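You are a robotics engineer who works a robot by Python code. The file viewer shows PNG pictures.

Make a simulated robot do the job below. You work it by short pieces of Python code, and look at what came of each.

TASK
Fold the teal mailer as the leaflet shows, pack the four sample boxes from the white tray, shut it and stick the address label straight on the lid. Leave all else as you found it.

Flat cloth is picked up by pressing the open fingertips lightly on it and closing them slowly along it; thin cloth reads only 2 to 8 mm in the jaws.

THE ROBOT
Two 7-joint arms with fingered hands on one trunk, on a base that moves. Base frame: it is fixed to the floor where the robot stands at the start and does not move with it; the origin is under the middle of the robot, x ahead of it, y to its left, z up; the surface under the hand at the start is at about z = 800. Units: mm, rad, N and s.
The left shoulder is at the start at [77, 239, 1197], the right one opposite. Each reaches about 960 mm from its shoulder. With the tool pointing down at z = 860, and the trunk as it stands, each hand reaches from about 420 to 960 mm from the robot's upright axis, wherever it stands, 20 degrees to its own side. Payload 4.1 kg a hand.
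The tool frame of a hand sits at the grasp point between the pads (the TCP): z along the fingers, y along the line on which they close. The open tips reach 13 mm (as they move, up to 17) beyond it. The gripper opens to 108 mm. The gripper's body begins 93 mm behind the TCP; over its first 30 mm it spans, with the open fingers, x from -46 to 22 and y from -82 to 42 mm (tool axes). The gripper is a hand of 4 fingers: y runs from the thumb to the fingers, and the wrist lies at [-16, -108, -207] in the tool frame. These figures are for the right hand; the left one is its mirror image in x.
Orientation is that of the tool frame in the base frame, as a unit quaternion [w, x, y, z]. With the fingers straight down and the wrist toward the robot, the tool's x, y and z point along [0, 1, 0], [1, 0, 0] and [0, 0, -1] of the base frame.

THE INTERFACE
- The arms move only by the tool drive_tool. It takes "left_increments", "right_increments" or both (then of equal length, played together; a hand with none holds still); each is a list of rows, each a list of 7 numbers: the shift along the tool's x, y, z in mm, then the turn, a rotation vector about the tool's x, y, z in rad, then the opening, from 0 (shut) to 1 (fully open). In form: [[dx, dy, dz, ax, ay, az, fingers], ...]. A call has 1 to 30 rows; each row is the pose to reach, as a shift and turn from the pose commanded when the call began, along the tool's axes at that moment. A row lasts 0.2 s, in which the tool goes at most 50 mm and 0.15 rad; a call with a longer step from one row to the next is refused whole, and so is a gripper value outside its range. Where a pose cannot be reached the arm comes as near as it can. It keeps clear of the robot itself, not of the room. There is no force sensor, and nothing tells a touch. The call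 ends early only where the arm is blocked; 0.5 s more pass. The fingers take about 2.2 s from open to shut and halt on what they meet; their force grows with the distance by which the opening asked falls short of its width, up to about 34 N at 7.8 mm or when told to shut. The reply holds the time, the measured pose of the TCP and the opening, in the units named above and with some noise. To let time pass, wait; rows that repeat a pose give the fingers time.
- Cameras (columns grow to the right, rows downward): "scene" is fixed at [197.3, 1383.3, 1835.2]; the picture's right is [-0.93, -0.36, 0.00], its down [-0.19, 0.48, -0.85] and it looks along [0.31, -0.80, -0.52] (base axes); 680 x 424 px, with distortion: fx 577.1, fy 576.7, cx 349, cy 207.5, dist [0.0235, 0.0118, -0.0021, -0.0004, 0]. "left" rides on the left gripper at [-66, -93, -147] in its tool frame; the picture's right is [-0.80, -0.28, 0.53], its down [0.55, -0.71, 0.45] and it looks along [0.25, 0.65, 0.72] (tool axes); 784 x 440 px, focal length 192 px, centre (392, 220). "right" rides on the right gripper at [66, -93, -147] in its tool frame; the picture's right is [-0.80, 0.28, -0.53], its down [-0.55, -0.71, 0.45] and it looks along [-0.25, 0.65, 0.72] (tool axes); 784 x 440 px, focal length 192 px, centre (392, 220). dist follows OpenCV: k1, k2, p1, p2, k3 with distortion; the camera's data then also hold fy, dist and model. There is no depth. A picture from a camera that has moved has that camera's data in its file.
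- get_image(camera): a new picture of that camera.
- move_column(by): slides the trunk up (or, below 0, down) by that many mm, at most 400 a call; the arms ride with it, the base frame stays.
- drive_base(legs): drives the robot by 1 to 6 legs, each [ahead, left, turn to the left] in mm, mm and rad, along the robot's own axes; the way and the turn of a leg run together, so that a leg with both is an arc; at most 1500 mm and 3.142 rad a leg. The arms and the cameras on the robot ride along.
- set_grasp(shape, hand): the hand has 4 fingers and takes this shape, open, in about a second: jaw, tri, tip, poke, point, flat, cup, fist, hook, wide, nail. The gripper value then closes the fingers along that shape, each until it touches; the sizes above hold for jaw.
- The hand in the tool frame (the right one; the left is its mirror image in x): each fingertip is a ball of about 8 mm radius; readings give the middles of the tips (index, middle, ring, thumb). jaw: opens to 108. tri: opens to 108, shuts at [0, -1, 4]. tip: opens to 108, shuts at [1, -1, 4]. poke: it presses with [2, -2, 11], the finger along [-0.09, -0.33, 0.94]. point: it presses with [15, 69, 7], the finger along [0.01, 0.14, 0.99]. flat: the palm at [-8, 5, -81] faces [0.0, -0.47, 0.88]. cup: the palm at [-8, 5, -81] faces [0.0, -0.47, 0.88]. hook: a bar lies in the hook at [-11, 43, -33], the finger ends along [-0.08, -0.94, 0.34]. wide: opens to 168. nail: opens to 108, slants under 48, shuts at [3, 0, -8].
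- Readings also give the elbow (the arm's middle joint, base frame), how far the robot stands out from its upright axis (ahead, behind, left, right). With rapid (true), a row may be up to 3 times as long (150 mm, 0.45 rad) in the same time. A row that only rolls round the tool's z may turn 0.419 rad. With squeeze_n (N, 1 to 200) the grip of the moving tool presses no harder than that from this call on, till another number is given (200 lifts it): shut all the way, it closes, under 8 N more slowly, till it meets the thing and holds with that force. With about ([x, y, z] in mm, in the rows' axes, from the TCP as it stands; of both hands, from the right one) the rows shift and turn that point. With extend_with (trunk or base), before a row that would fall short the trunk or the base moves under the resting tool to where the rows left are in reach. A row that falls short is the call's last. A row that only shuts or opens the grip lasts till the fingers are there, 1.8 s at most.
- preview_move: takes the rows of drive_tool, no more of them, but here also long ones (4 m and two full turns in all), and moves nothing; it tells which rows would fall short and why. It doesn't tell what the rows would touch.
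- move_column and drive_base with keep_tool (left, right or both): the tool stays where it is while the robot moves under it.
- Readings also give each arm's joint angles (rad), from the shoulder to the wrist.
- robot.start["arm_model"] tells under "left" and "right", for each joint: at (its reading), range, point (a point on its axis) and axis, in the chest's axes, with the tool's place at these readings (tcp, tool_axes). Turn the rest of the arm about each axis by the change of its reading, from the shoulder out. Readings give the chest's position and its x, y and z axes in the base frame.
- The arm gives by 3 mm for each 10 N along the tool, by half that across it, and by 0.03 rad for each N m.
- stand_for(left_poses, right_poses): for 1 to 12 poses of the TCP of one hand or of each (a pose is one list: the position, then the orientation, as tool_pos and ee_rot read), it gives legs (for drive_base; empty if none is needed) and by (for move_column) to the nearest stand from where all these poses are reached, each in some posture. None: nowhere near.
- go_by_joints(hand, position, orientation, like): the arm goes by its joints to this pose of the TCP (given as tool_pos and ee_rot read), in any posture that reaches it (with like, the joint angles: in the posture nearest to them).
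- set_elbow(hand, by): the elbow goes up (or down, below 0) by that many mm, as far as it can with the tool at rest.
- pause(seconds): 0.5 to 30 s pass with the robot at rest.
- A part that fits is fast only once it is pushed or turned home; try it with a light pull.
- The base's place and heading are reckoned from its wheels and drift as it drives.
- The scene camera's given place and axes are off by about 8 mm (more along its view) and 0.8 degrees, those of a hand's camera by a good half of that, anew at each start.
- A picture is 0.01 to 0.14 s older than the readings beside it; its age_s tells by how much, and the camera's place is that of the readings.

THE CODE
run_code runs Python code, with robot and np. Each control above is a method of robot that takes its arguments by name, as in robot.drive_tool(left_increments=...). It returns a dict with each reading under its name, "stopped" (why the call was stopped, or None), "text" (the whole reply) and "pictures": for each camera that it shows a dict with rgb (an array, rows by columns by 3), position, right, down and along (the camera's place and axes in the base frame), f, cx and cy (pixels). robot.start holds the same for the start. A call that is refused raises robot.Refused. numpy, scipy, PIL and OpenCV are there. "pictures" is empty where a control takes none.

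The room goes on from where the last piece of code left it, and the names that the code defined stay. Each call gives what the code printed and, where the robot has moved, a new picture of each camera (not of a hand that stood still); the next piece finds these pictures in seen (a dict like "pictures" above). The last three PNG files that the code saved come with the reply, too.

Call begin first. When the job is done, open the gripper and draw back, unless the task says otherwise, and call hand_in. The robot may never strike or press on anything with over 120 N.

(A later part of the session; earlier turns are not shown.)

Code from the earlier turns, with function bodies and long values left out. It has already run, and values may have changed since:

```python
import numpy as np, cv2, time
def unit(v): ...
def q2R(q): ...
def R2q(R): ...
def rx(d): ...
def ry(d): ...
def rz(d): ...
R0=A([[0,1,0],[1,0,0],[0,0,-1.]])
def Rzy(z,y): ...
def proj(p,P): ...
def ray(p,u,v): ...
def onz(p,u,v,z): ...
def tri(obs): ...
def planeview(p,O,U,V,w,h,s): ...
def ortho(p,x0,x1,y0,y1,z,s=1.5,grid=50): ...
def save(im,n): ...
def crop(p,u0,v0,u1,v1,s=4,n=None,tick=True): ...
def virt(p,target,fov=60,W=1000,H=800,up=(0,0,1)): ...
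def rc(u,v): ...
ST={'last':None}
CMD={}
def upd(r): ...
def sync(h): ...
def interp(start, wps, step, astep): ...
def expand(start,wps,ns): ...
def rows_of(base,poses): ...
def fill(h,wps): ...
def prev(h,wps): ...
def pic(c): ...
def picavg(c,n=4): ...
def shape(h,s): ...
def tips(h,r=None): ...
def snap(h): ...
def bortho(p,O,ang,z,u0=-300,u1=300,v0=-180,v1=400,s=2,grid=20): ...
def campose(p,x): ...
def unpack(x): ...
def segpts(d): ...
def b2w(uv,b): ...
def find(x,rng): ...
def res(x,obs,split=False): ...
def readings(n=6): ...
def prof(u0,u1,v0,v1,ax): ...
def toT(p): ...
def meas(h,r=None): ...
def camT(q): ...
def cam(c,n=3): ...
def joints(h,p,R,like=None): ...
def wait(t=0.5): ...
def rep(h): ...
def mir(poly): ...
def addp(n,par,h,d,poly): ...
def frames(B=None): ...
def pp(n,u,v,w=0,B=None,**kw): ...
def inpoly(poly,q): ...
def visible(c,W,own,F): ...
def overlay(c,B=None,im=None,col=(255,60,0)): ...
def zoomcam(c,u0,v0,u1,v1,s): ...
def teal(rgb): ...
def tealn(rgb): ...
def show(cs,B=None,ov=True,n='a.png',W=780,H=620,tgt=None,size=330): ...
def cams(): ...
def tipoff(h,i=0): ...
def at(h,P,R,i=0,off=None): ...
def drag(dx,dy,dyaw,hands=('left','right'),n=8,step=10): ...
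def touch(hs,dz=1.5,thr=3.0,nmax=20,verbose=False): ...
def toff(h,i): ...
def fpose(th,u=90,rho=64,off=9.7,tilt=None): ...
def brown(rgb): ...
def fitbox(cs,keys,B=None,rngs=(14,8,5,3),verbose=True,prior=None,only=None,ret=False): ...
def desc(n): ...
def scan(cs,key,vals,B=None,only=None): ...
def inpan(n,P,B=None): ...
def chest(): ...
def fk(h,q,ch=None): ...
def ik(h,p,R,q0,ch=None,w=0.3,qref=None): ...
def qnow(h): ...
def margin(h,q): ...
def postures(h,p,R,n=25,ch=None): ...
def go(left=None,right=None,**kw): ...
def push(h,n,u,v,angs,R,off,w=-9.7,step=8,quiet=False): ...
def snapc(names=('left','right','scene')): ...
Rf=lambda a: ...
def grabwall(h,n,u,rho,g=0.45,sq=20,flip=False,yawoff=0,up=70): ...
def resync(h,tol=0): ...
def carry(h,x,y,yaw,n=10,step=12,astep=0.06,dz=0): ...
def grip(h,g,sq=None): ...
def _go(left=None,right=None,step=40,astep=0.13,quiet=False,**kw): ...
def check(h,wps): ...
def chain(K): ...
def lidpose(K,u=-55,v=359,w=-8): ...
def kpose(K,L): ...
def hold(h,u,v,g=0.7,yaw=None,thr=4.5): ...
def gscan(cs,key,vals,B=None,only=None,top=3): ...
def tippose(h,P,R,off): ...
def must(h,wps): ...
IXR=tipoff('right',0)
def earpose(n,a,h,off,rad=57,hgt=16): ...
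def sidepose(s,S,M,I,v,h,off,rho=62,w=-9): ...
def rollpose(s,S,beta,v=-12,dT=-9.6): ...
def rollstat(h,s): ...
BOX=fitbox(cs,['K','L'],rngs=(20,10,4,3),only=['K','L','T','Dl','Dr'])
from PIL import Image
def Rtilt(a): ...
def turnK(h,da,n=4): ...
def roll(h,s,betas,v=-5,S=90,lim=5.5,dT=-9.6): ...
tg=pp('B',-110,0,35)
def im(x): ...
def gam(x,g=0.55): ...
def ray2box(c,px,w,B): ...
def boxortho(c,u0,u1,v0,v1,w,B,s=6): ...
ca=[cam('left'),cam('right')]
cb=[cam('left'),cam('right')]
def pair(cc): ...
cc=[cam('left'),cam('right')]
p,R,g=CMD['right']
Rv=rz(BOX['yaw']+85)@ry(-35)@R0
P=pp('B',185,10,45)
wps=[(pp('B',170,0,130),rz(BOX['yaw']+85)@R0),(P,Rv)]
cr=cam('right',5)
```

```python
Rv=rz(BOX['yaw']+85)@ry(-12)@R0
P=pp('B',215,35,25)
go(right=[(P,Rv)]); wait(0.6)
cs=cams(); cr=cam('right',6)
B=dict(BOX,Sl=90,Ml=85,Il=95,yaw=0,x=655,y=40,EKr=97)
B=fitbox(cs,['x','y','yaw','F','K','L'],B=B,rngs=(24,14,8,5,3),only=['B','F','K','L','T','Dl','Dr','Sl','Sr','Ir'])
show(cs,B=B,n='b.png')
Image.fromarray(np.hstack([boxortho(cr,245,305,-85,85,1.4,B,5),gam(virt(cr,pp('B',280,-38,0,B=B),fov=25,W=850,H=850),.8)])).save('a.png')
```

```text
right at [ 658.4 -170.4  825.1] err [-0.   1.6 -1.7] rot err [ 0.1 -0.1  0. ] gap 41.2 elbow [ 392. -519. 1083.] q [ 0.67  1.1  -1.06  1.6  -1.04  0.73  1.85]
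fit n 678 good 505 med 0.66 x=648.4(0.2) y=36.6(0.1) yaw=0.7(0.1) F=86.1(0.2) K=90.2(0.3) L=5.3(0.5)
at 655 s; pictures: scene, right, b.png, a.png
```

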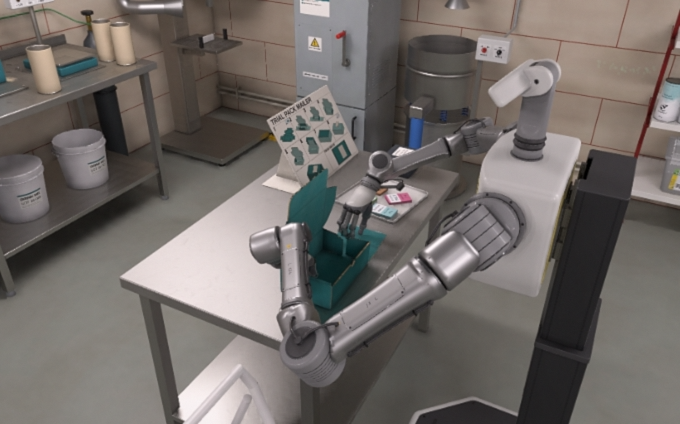

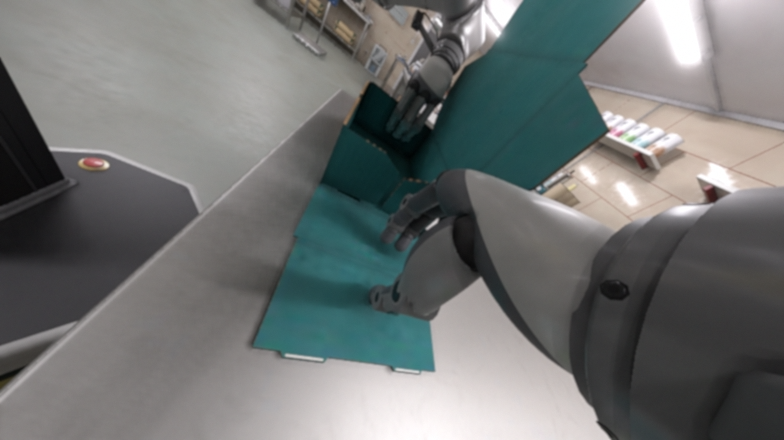

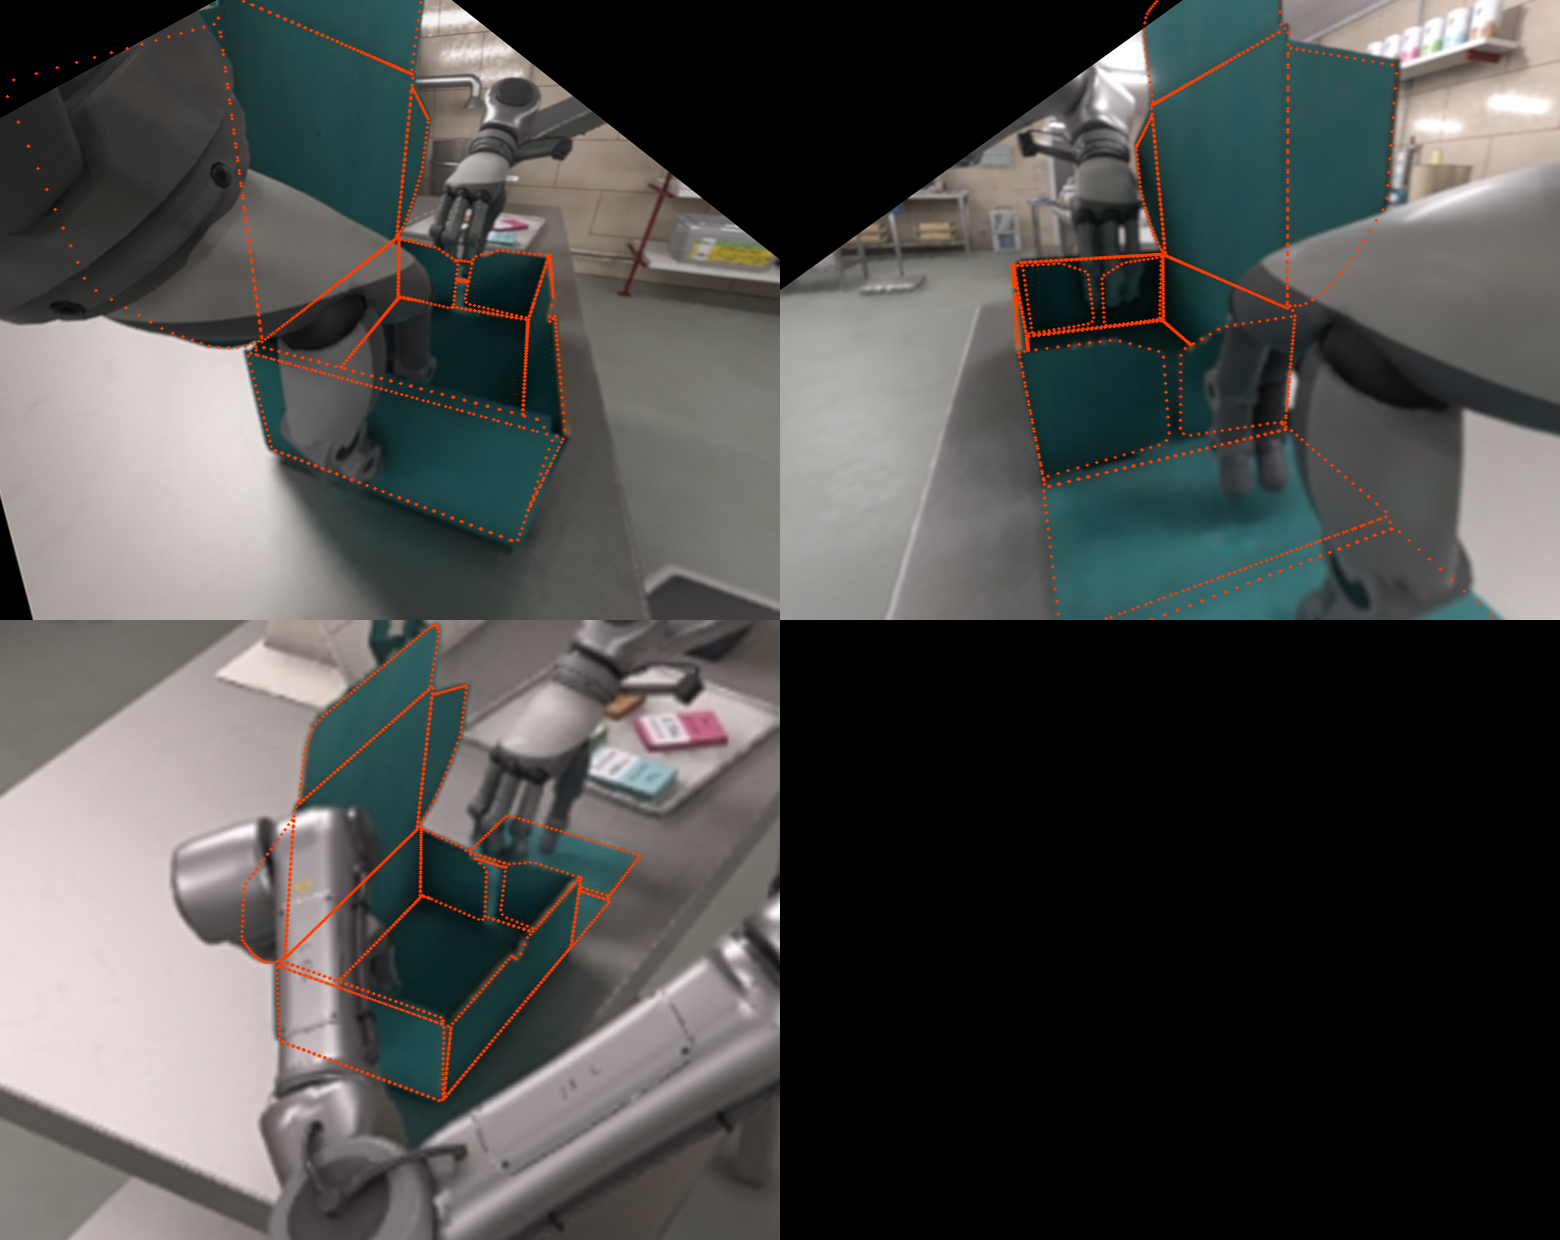

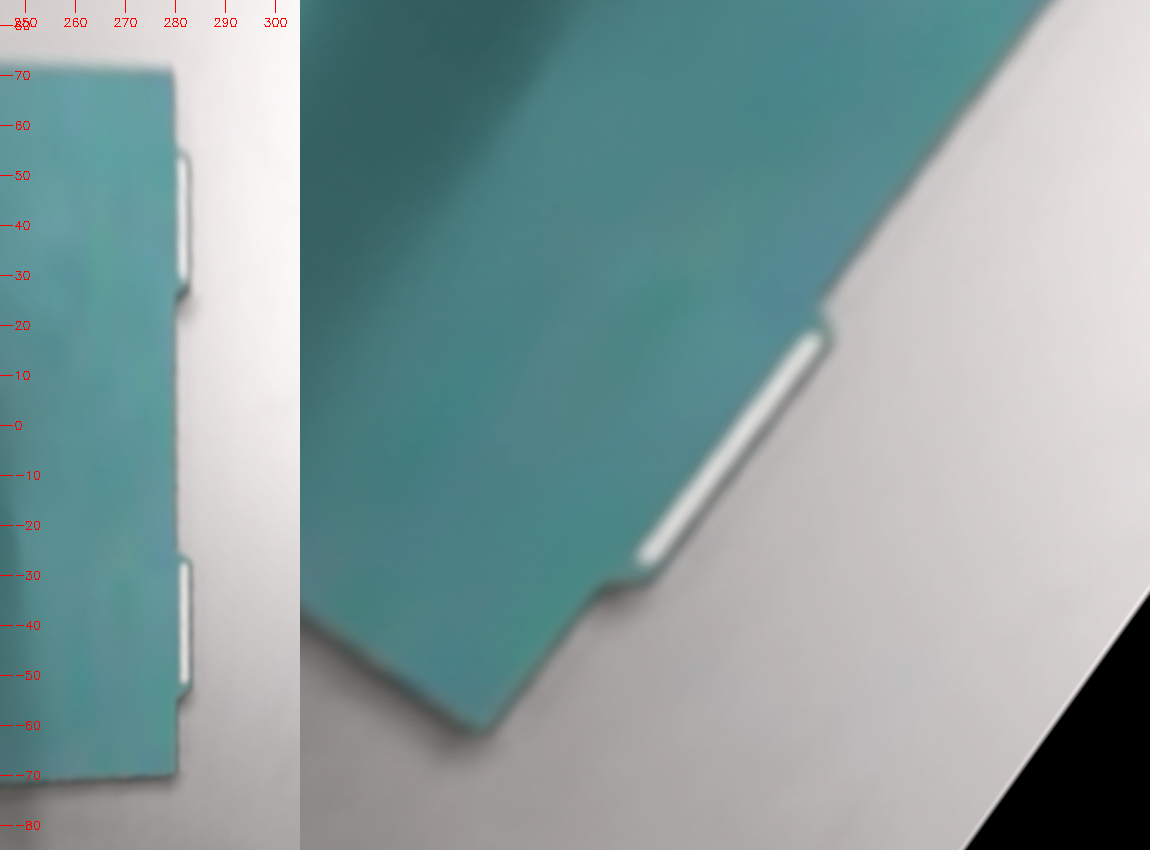

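```python
for k in ['x','y','yaw','F','K','L']: BOX[k]=B[k]
BOX.update(Sl=90,Ml=88,Il=92)
Rv=rz(BOX['yaw'])@R0
wps=[(pp('B',200,0,135),rz(70)@R0,0.15),(pp('B',110,-5,135),rz(35)@R0),(pp('B',50,0,130),Rv),(pp('B',50,5,25),Rv)]
must('right',wps)
go(right=wps); wait(0.6)
cr=cam('right',8); print(inpan('B',cr['position']))
Image.fromarray(np.hstack([gam(virt(cr,pp('B',-114,-40,3),fov=22,W=780,H=700),.5),gam(virt(cr,pp('B',-114,-10,35),fov=60,W=780,H=700),.5)])).save('a.png')
```

```text
right at [657.3 -11.5 828.2] err [3.3 1.9 1.4] rot err [-0.1  0.2  0. ] gap 17.1 elbow [ 573. -318. 1217.] q [ 1.49  0.64 -2.04  2.14  0.47 -1.25  2.24]
[[-15.89 -78.57 173.99]]
at 662 s; pictures: scene, right, a.png
```

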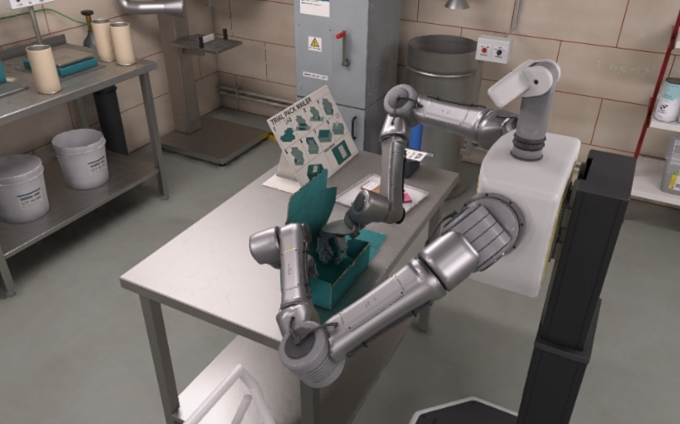

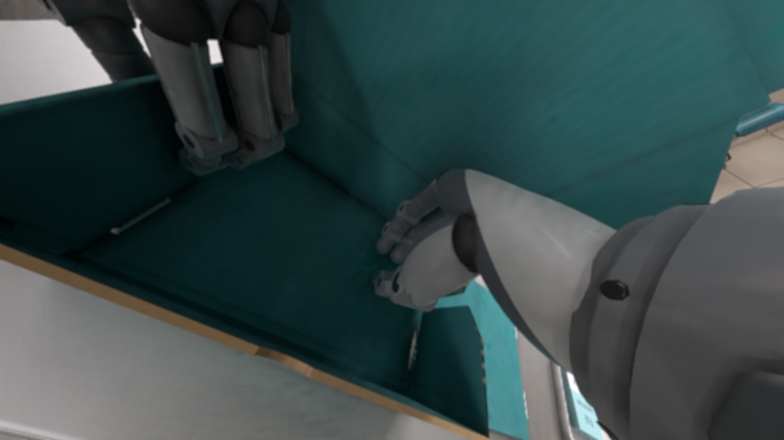

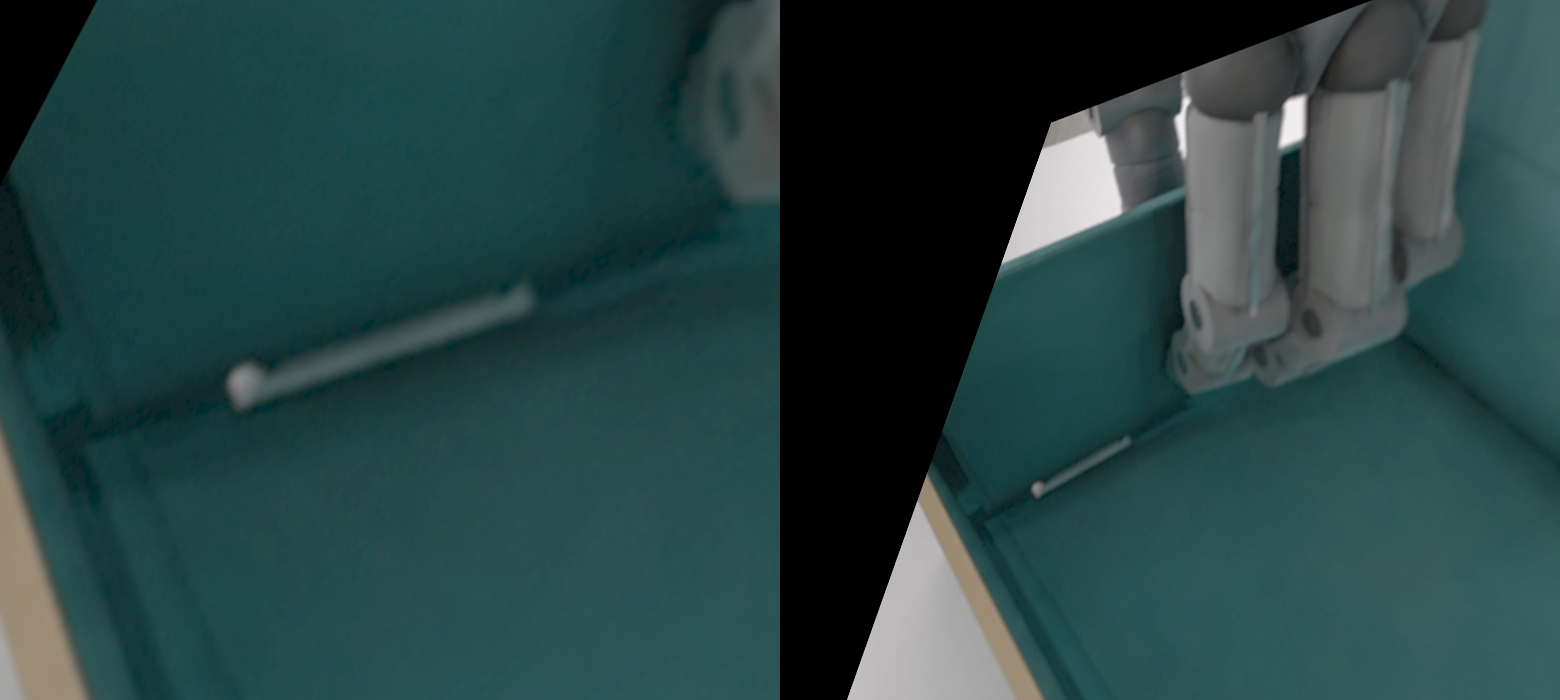

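```python
go(right=[(pp('B',50,5,17),Rv,0.5)],quiet=True); wait(0.7)
touch(['right'],thr=4.0)
def tabview(n=4):
    c=cam('right',n); return gam(virt(c,pp('B',-112,-40,3),fov=20,W=520,H=400),.5)
ims=[tabview()]
for g in (0.2,0.3,0.45):
    grip('left',g); ims.append(tabview())
Image.fromarray(np.vstack([np.hstack(ims[:2]),np.hstack(ims[2:])])).save('a.png')
```

```text
right touch: cmd [654.  -13.3 812.8] meas [656.7 -10.1 817.3] tips z [813.5 813.  816.  813.9]
left gap 22.7 [[-9.4, 18.9, 5.2], [10.1, 18.9, 3.4], [26.9, 18.9, 0.4], [1.2, -19.9, 2.5]]
left gap 33.3 [[-9.2, 25.7, 3.6], [9.8, 24.1, 4.2], [26.7, 23.9, 0.6], [2.5, -23.9, 2.8]]
left gap 49.1 [[-7.9, 31.7, 4.2], [10.2, 32.6, 4.4], [27.8, 33.4, 0.0], [2.6, -33.1, 3.5]]
at 675 s; pictures: scene, right, left, a.png
```

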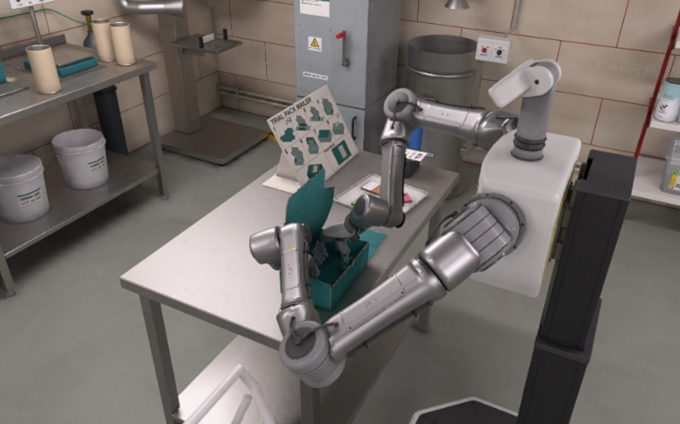

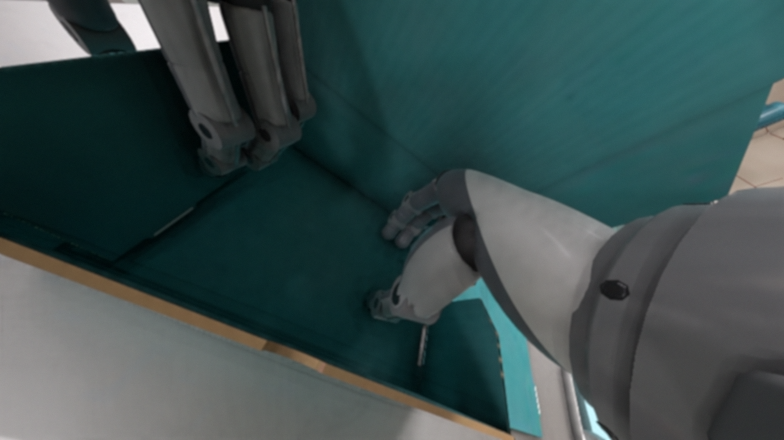

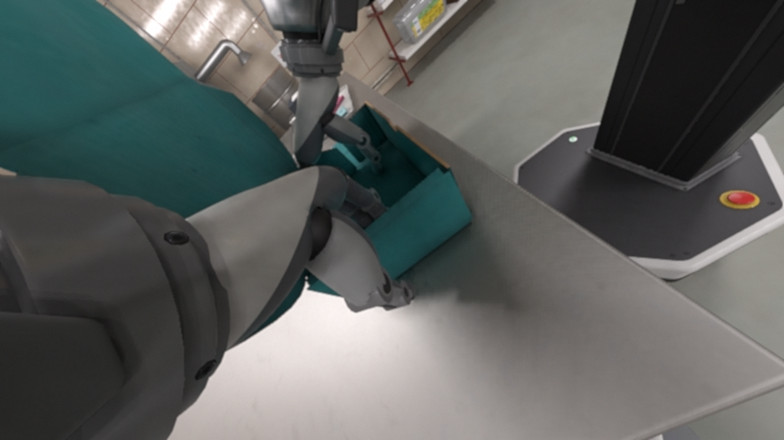

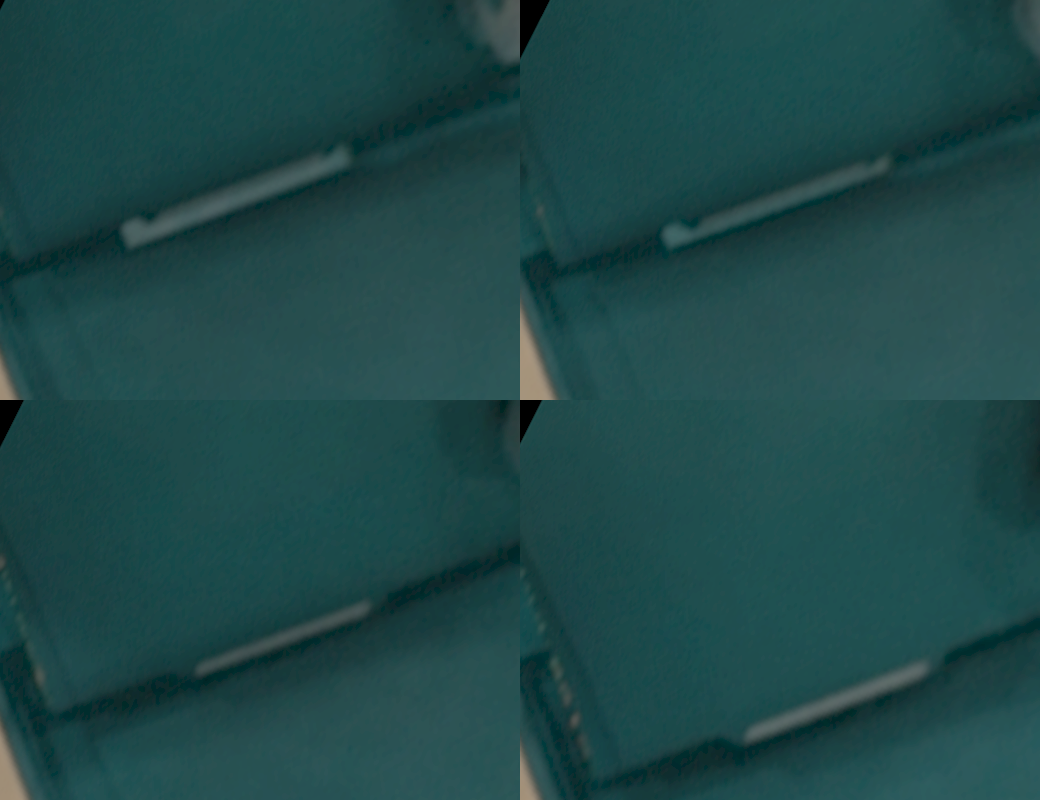

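```python
cs=cams()
B=fitbox(cs,['x','y','yaw','F','K','L'],B=dict(BOX,Ml=78,Il=78),only=['B','F','K','L','T','Dl','Dr','Sl','Sr','Ir'])
Bl=fitbox(cs[:1],['x','y','yaw'],B=B,only=['B','F','K','Sl'])
for k in ['x','y','yaw','F','K','L']: BOX[k]=B[k]
p,R,g=CMD['left']; print(inpan('B',p),inpan('B',p,Bl))
R=rz(BOX['yaw']-90)@R0; p=pp('B',-117,-3,36,B=Bl)
go(left=[(p,R,0.3)],step=4); wait(0.5)
grip('left',0.12); 
grip('left',0.0,34); rollstat('left','l')
ims=[tabview()]
for i in range(5):
    go(left=[(CMD['left'][0]-[0,0,2.5],R)],quiet=True); e=meas('left')[0]-CMD['left'][0]; print(e.round(1),ST['last']['left_finger_gap'],inpan('B',tips('left'))[:,2].round(1))
    ims.append(tabview())
    if e[2]>10: break
while len(ims)<6: ims.append(ims[0]*0)
Image.fromarray(np.vstack([np.hstack(ims[:3]),np.hstack(ims[3:6])])).save('a.png')
```

```text
fit n 507 good 420 med 0.44 x=647.7(0.2) y=41.0(0.3) yaw=1.2(0.0) F=87.7(0.1) K=89.5(0.4) L=4.9(0.6)
fit n 113 good 87 med 0.54 x=647.5(0.2) y=41.7(0.3) yaw=1.4(0.1)
[[-120.63   10.88   37.15]] [[-119.9    11.33   37.15]]
left at [637.6 159.2 836.7] err [-4.2  0.6 -1.1] rot err [0.2 0.  0.2] gap 25.1 elbow [ 406.  505. 1010.] q [ 0.6   0.82 -0.72  2.05  1.35 -1.23 -0.52]
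left gap 14.1 [[-7.6, 14.9, 4.1], [10.6, 15.4, 3.3], [27.0, 14.6, 0.8], [-2.0, -7.3, 0.7]]
left gap 10.8 [[-5.8, 13.5, 3.2], [9.4, 14.4, 2.3], [26.9, 14.3, 0.4], [-2.2, -4.7, 1.1]]
d,w of tips [(np.float64(15.2), np.float64(32.3)), (np.float64(16.1), np.float64(33.2)), (np.float64(16.0), np.float64(35.1)), (np.float64(-3.0), np.float64(34.4))] gap 10.8 asked 0.0
[-4.9  0.6  1.7] 11.2 [32.  32.9 34.8 34.1]
[-4.5  0.4  2.9] 11.4 [30.8 31.7 34.5 32.8]
[-4.8  0.   5.5] 12.0 [31.2 31.9 34.5 32.8]
[-5.8  0.3  8.4] 13.2 [31.  31.2 34.9 33.3]
[-5.6  0.2 10.7] 13.2 [30.8 31.  34.7 33.4]
at 686 s; pictures: scene, left, a.png
```

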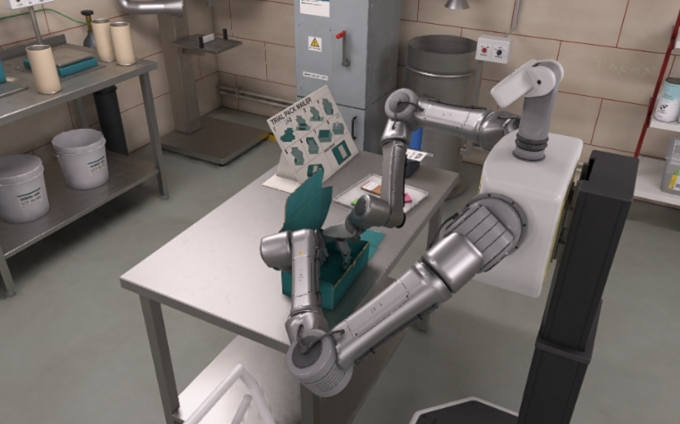

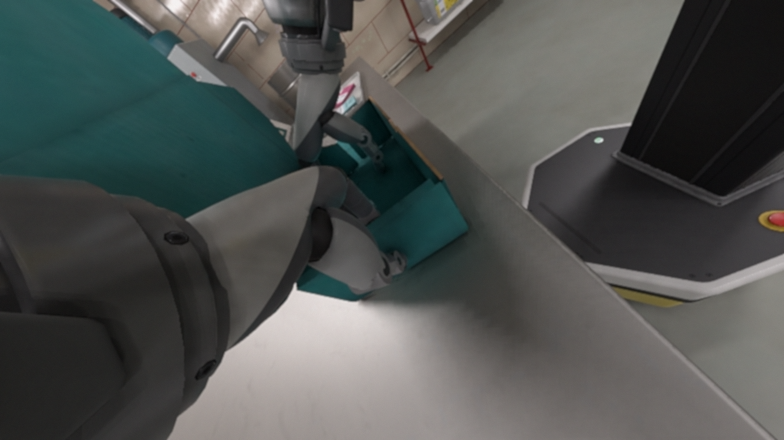

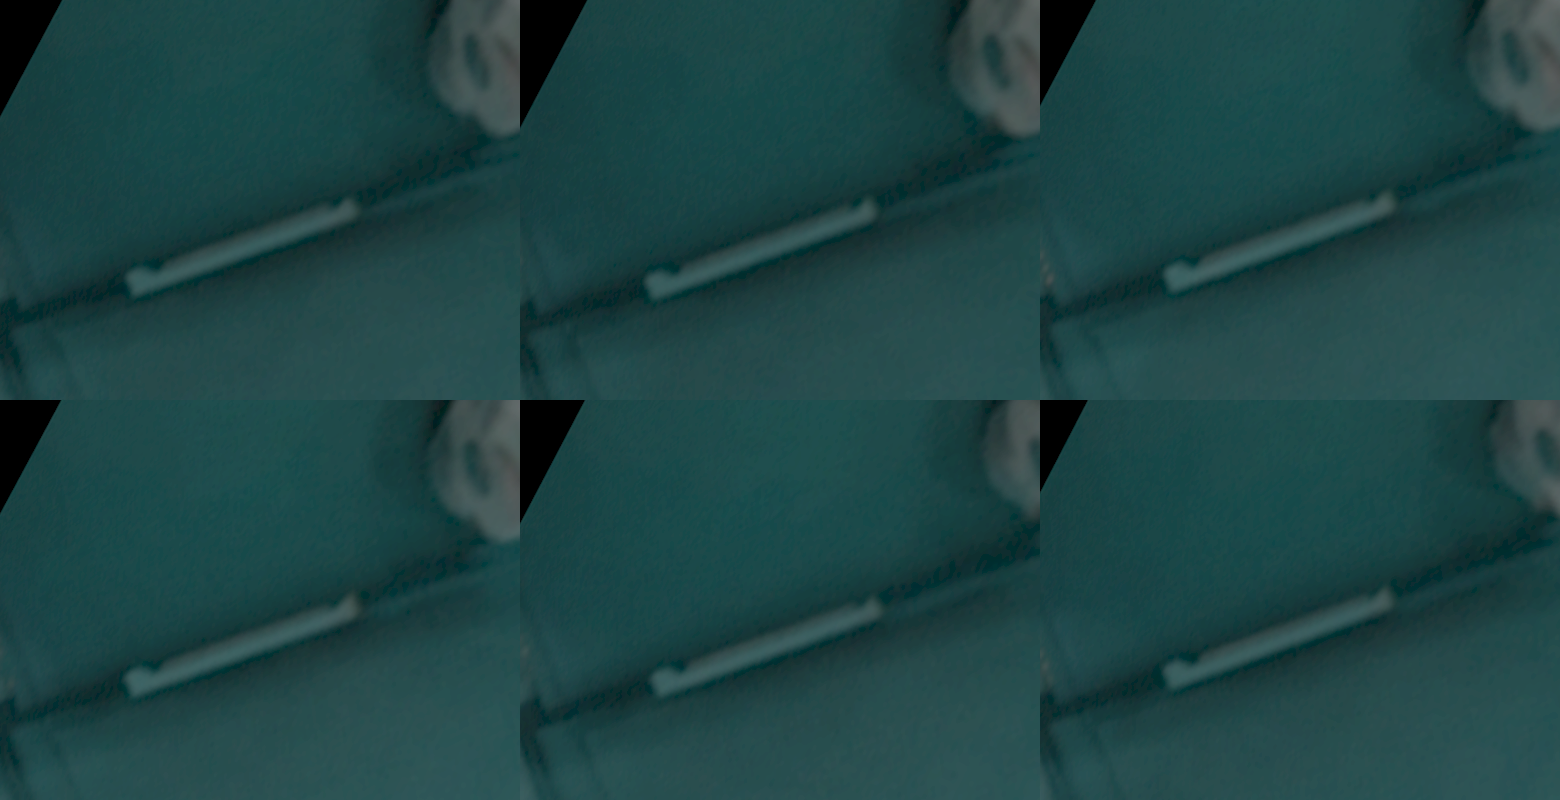

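```python
go(left=[(CMD['left'][0]+[0,0,11],R)],step=4)
ims=[tabview(8)]
grip('left',0.14); ims.append(tabview(8))
grip('left',0.22); ims.append(tabview(8))
c=cam('right',8)
ims.append(gam(virt(c,pp('B',115,-40,1),fov=20,W=520,H=400),.5))
ims.append(gam(virt(c,pp('B',-114,-68,70),fov=30,W=520,H=400),.5))
cl=cam('left',8)
ims.append(gam(virt(cl,pp('B',-117,-70,76),fov=20,W=520,H=400),.5))
Image.fromarray(np.vstack([np.hstack(ims[:3]),np.hstack(ims[3:6])])).save('a.png')
import os,glob; print(sorted(glob.glob('*.png')))
```

```text
left at [637.7 159.3 836.6] err [-4.   0.7  0.3] rot err [-0.2 -0.1 -0.5] gap 12.0 elbow [ 405.  507. 1006.] q [ 0.6   0.82 -0.73  2.04  1.36 -1.23 -0.54]
left gap 14.0 [[-9.2, 16.4, 4.9], [10.3, 16.2, 3.9], [27.1, 16.6, -0.4], [0.3, -15.8, 4.3]]
left gap 23.4 [[-7.4, 20.0, 3.5], [9.6, 19.4, 5.4], [26.5, 20.0, 0.0], [0.1, -21.5, 2.4]]
['a.png', 'b.png', 'c.png']
at 692 s; pictures: scene, left, a.png
```

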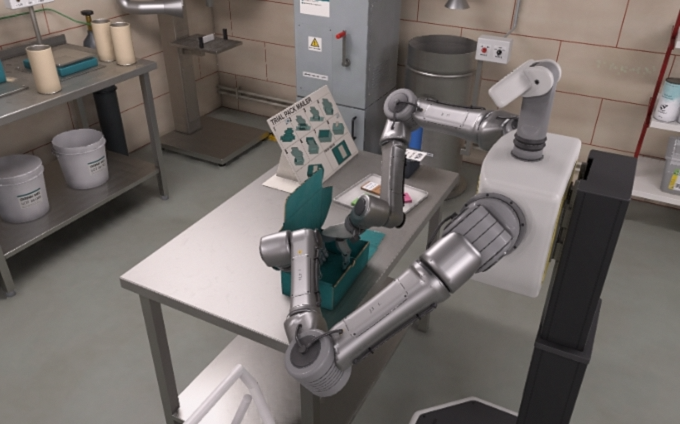

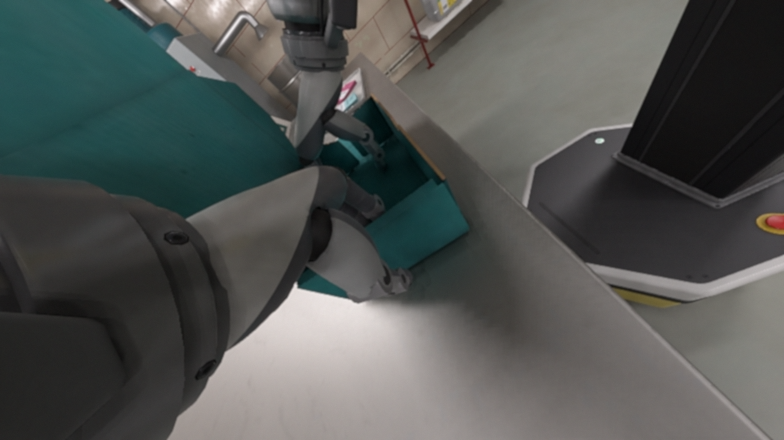

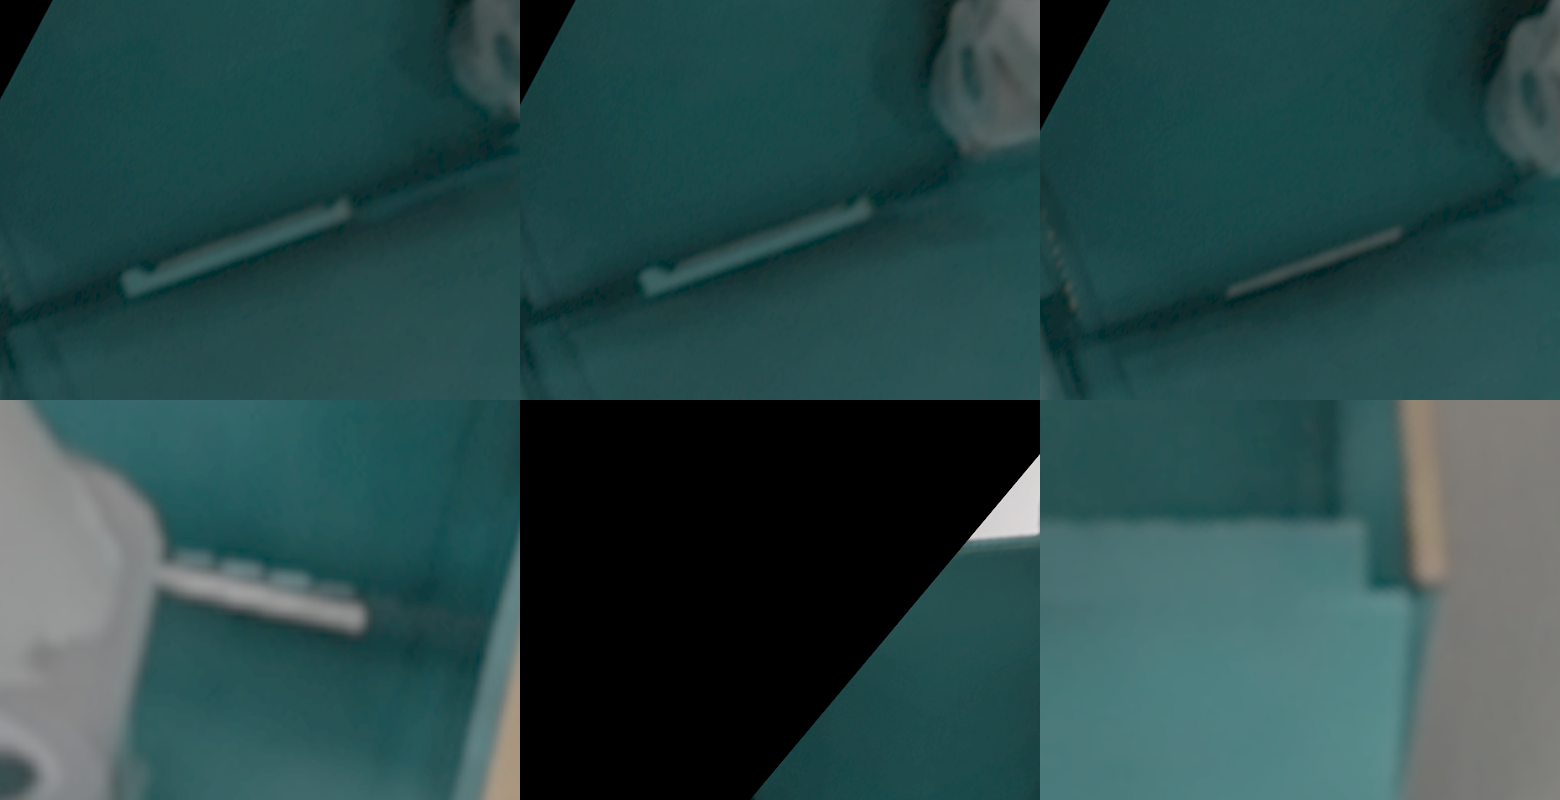

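```python
grip('left',0.09)
p,R,g=CMD['right']
go(right=[(p+[0,0,125],R)],step=20,quiet=True)
go(right=[(pp('B',30,-110,140),R)],quiet=True)
shape('right','point'); print(IXR,tipoff('right',0))
Rp=rz(BOX['yaw']+15)@ry(-5)@R0
def rimpose(u,v,w): return tippose('right',pp('B',u,v,w),Rp,IXR)
wps=[rimpose(-60,-70,125),rimpose(-116,-56,105)]
print(check('right',wps+[rimpose(-116,-56,78)]))
go(right=wps); wait(0.5)
print(inpan('B',tips('right')).round(1))
cs=snapc(); show(cs,n='b.png',ov=False)
```

```text
left gap 13.5 [[-8.4, 14.3, 4.2], [9.6, 15.4, 2.3], [27.3, 15.1, 0.0], [-2.0, -6.1, 1.3]]
STOPPED: None ['right hand out of reach, approached as far as the arm can: row 3 (row 3: joint 4, 7 at its end (1 is at the shoulder); short by 4.0 mm and 0.0 rad)']
right at [548.7   4.6 941.2] err [10.3 -4.1 -0.6] rot err [-0.1  0.1  0.1] gap 53.4 elbow [ 509. -122. 1466.] q [ 2.28  0.32 -2.48  2.52  0.52 -0.97  3.01]
Traceback (most recent call last):
  File "code88", line 4, in <module>
    go(right=[(pp('B',30,-110,140),R)],quiet=True)
    ~~^^^^^^^^^^^^^^^^^^^^^^^^^^^^^^^^^^^^^^^^^^^^
  File "code31", line 8, in go
    return _go(left=left,right=right,**kw)
RuntimeError: move did not finish
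at 697 s; pictures: scene, right, left
```

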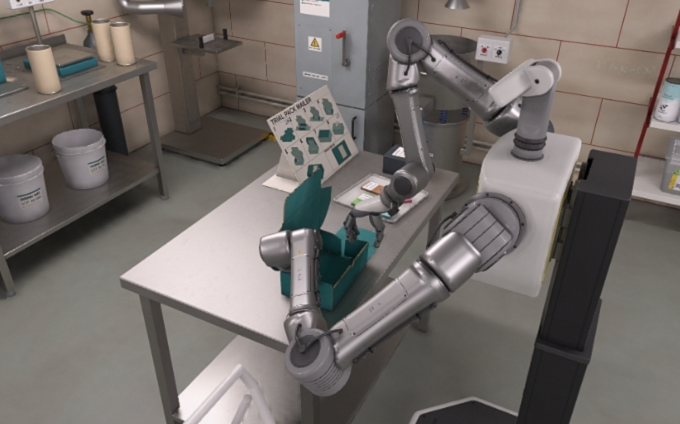

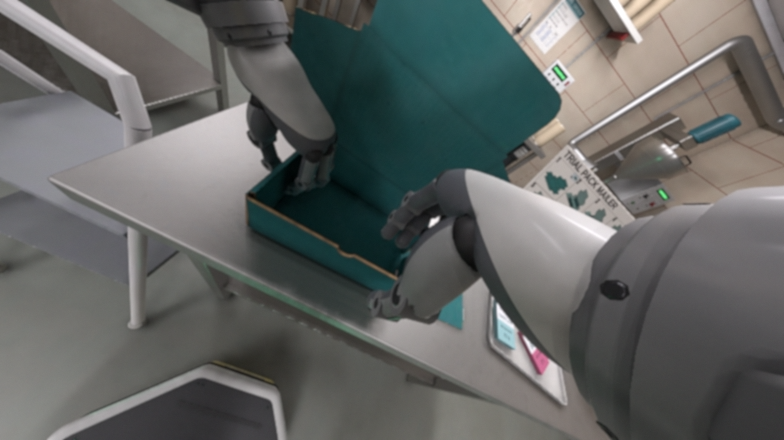

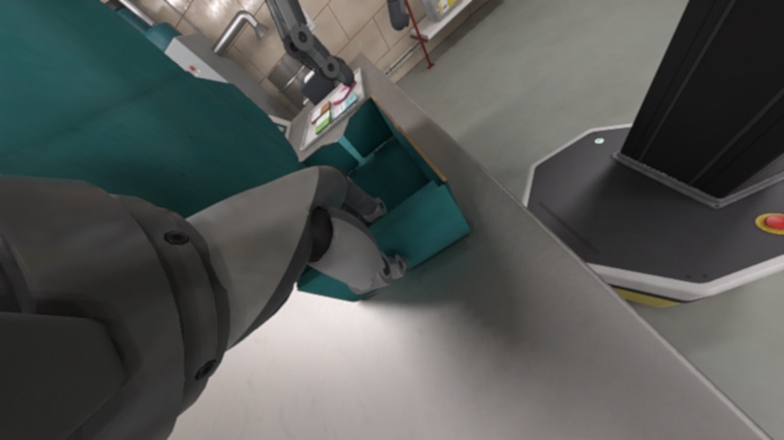

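```python
resync('right')
go(right=[(pp('B',40,-80,150),rz(50)@R0)],quiet=True)
upd(robot.set_elbow(hand='right',by=-250)); resync('right'); rep('right')
shape('right','point'); print(IXR,tipoff('right',0))
Rp=rz(BOX['yaw']+50)@ry(-3)@R0
def rimpose(u,v,w): return tippose('right',pp('B',u,v,w),Rp,IXR)
wps=[rimpose(-60,-70,125),rimpose(-116,-56,105)]
must('right',wps+[rimpose(-116,-56,78)])
go(right=wps); wait(0.5)
print(inpan('B',tips('right')).round(1))
cs=snapc(); show(cs,n='b.png',ov=False)
```

```text
right at [566.1   4.2 950.4] err [0. 0. 0.] rot err [0. 0. 0.] gap 53.4 elbow [ 511. -429. 1162.] q [ 1.17  0.9  -1.43  2.5   0.64 -1.16  1.12]
right point [[14.8, 70.4, -1.4], [-10.7, -9.5, -54.8], [-26.7, -11.5, -61.7], [11.5, 37.8, -29.5]] None
[15.  68.2 -0.4] [14.8 70.4 -1.4]
right at [556.6  92.4 905.6] err [-1.7 -0.9  2.8] rot err [-0.1  0.3 -0. ] gap 103.4 elbow [ 536. -349. 1093.] q [ 1.09  0.62 -1.48  2.34  0.45 -1.23  1.17]
[[-115.5  -57.   106.9]
 [ -38.   -86.8  164.5]
 [ -25.2  -77.3  171.2]
 [ -85.7  -76.   136.1]]
at 704 s; pictures: scene, right, b.png
```

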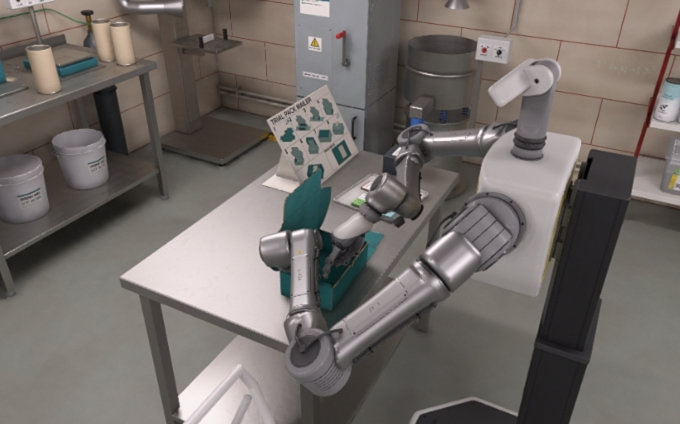

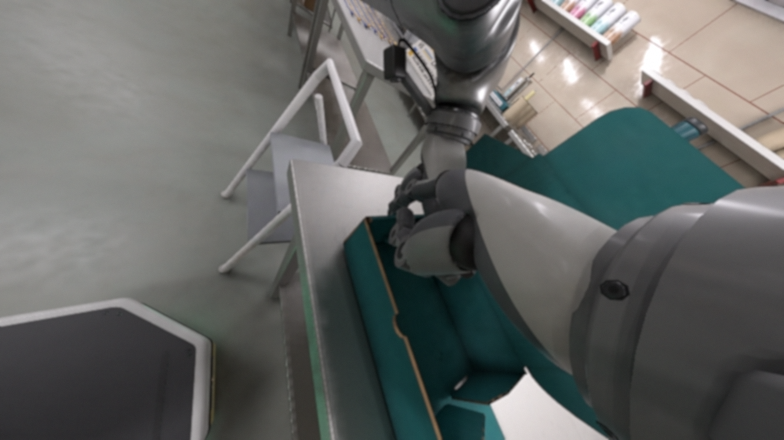

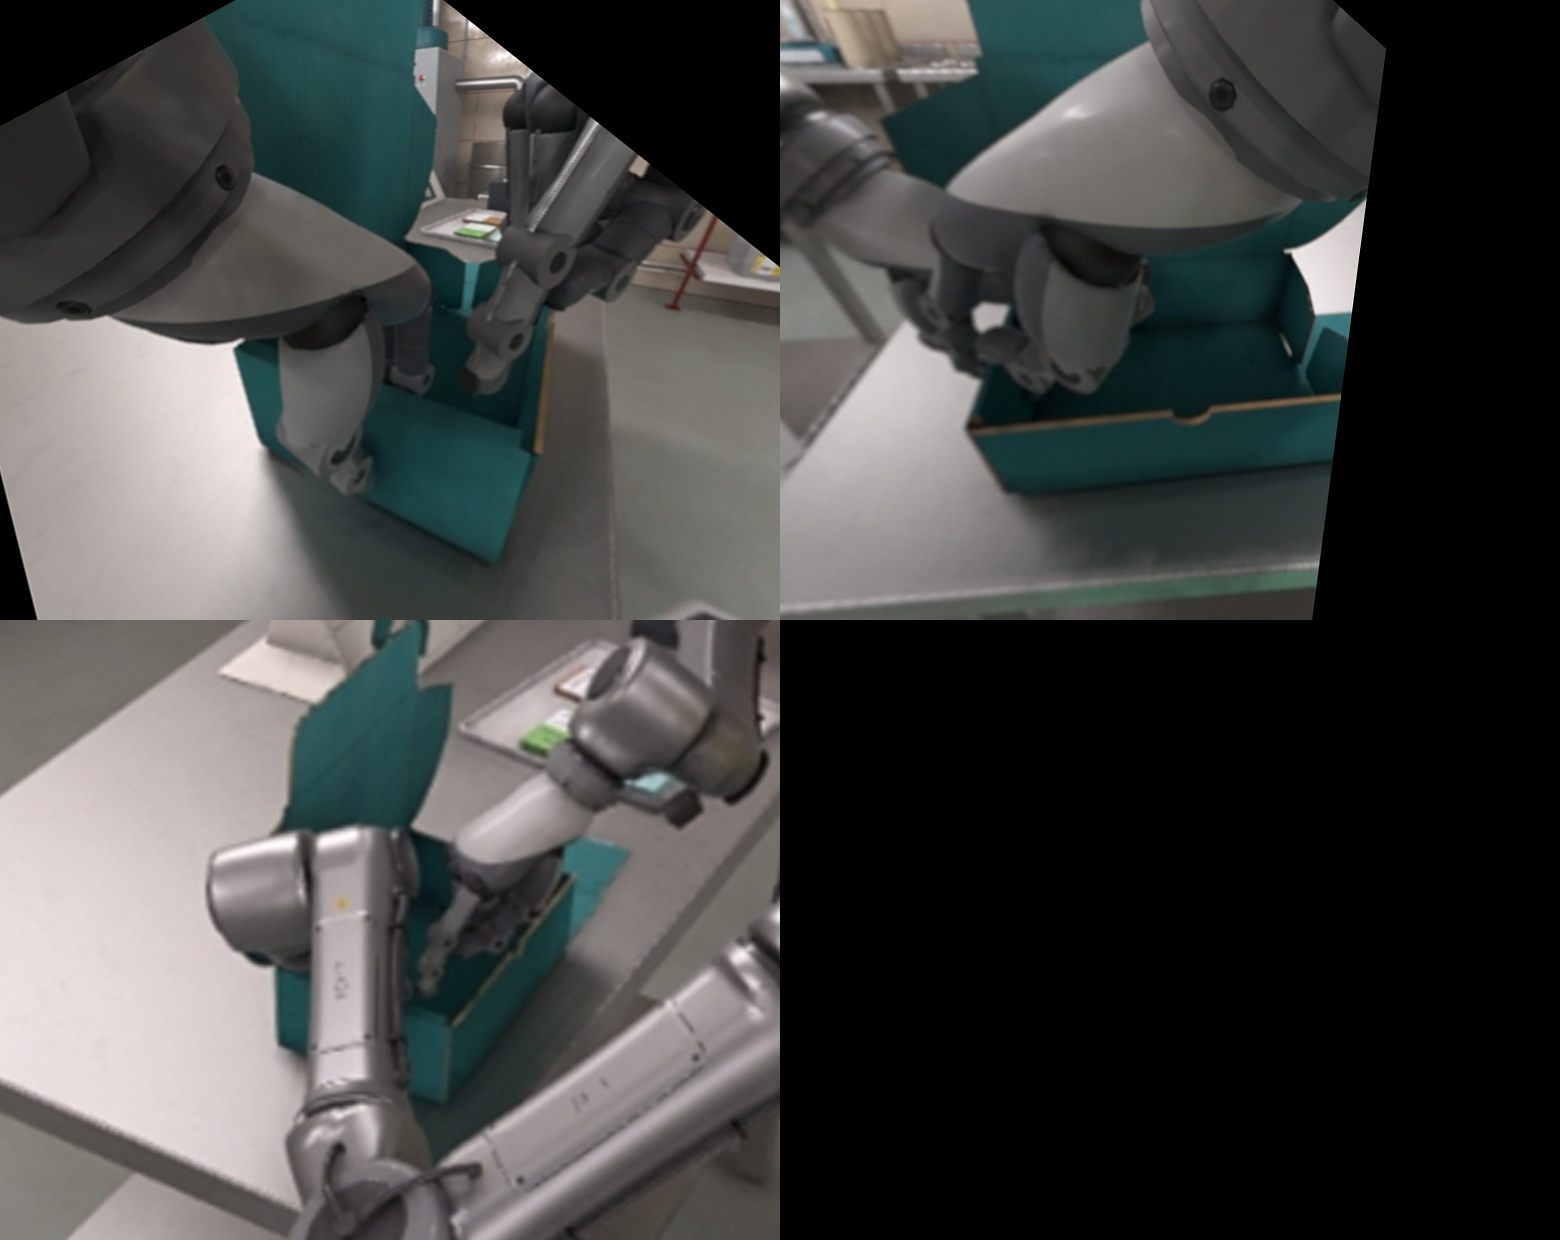

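```python
def rimview(n=4): 
    return gam(virt(cam('left',n),pp('B',-117,-60,80),fov=24,W=520,H=400),.6)
ims=[rimview()]
go(right=[rimpose(-115.5,-56,94)],step=6,quiet=True); ims.append(rimview())
for i in range(12):
    go(right=[(CMD['right'][0]-[0,0,2],Rp)],quiet=True); e=meas('right')[0]-CMD['right'][0]
    print(e.round(1),inpan('B',tips('right'))[0].round(1),tipoff('right',0),(meas('left')[0]-CMD['left'][0]).round(1))
    if e[2]>4 and len(ims)==2: ims.append(rimview())
    if e[2]>8: break
ims.append(rimview())
while len(ims)<4: ims.append(ims[0]*0)
Image.fromarray(np.vstack([np.hstack(ims[:2]),np.hstack(ims[2:4])])).save('a.png')
```

```text
[ 0.2 -1.   1.6] [-114.4  -56.7   92.3] [15.7 67.5  0.9] [-2.2  2.7 -1.7]
[-0.6  0.6  1.3] [-116.   -57.5   90. ] [15.7 67.5  0.9] [-2.1  2.8 -1.7]
[-0.9  1.1  1.8] [-116.5  -57.7   88.5] [15.7 67.5  0.9] [-2.1  2.7 -1.6]
[-0.1 -0.8  2.8] [-115.4  -55.1   90.2] [14.7 69.4 -1.4] [-2.3  2.7 -1.6]
[-0.6 -0.3  4.3] [-115.2  -56.3   89.2] [14.7 68.5 -0.6] [-2.3  2.6 -1.6]
[-0.8  0.8  4.5] [-116.2  -56.4   87.9] [14.7 68.5 -0.6] [-2.4  2.6 -1.7]
[-1.8 -0.3  5.6] [-116.2  -56.6   85.9] [14.4 69.7  1. ] [-2.5  2.6 -1.8]
[-1.1  1.2  6.5] [-116.8  -57.1   87.2] [15.1 68.4 -1.3] [-2.5  2.7 -1.7]
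[0. 2. 7.] [-117.5  -56.1   86.3] [15.1 68.4 -1.3] [-2.6  2.8 -1.7]
[1.3 2.3 9.1] [-118.7  -54.3   85.7] [15.3 69.4 -0.4] [-2.6  2.7 -1.7]
at 712 s; pictures: scene, right, a.png
```

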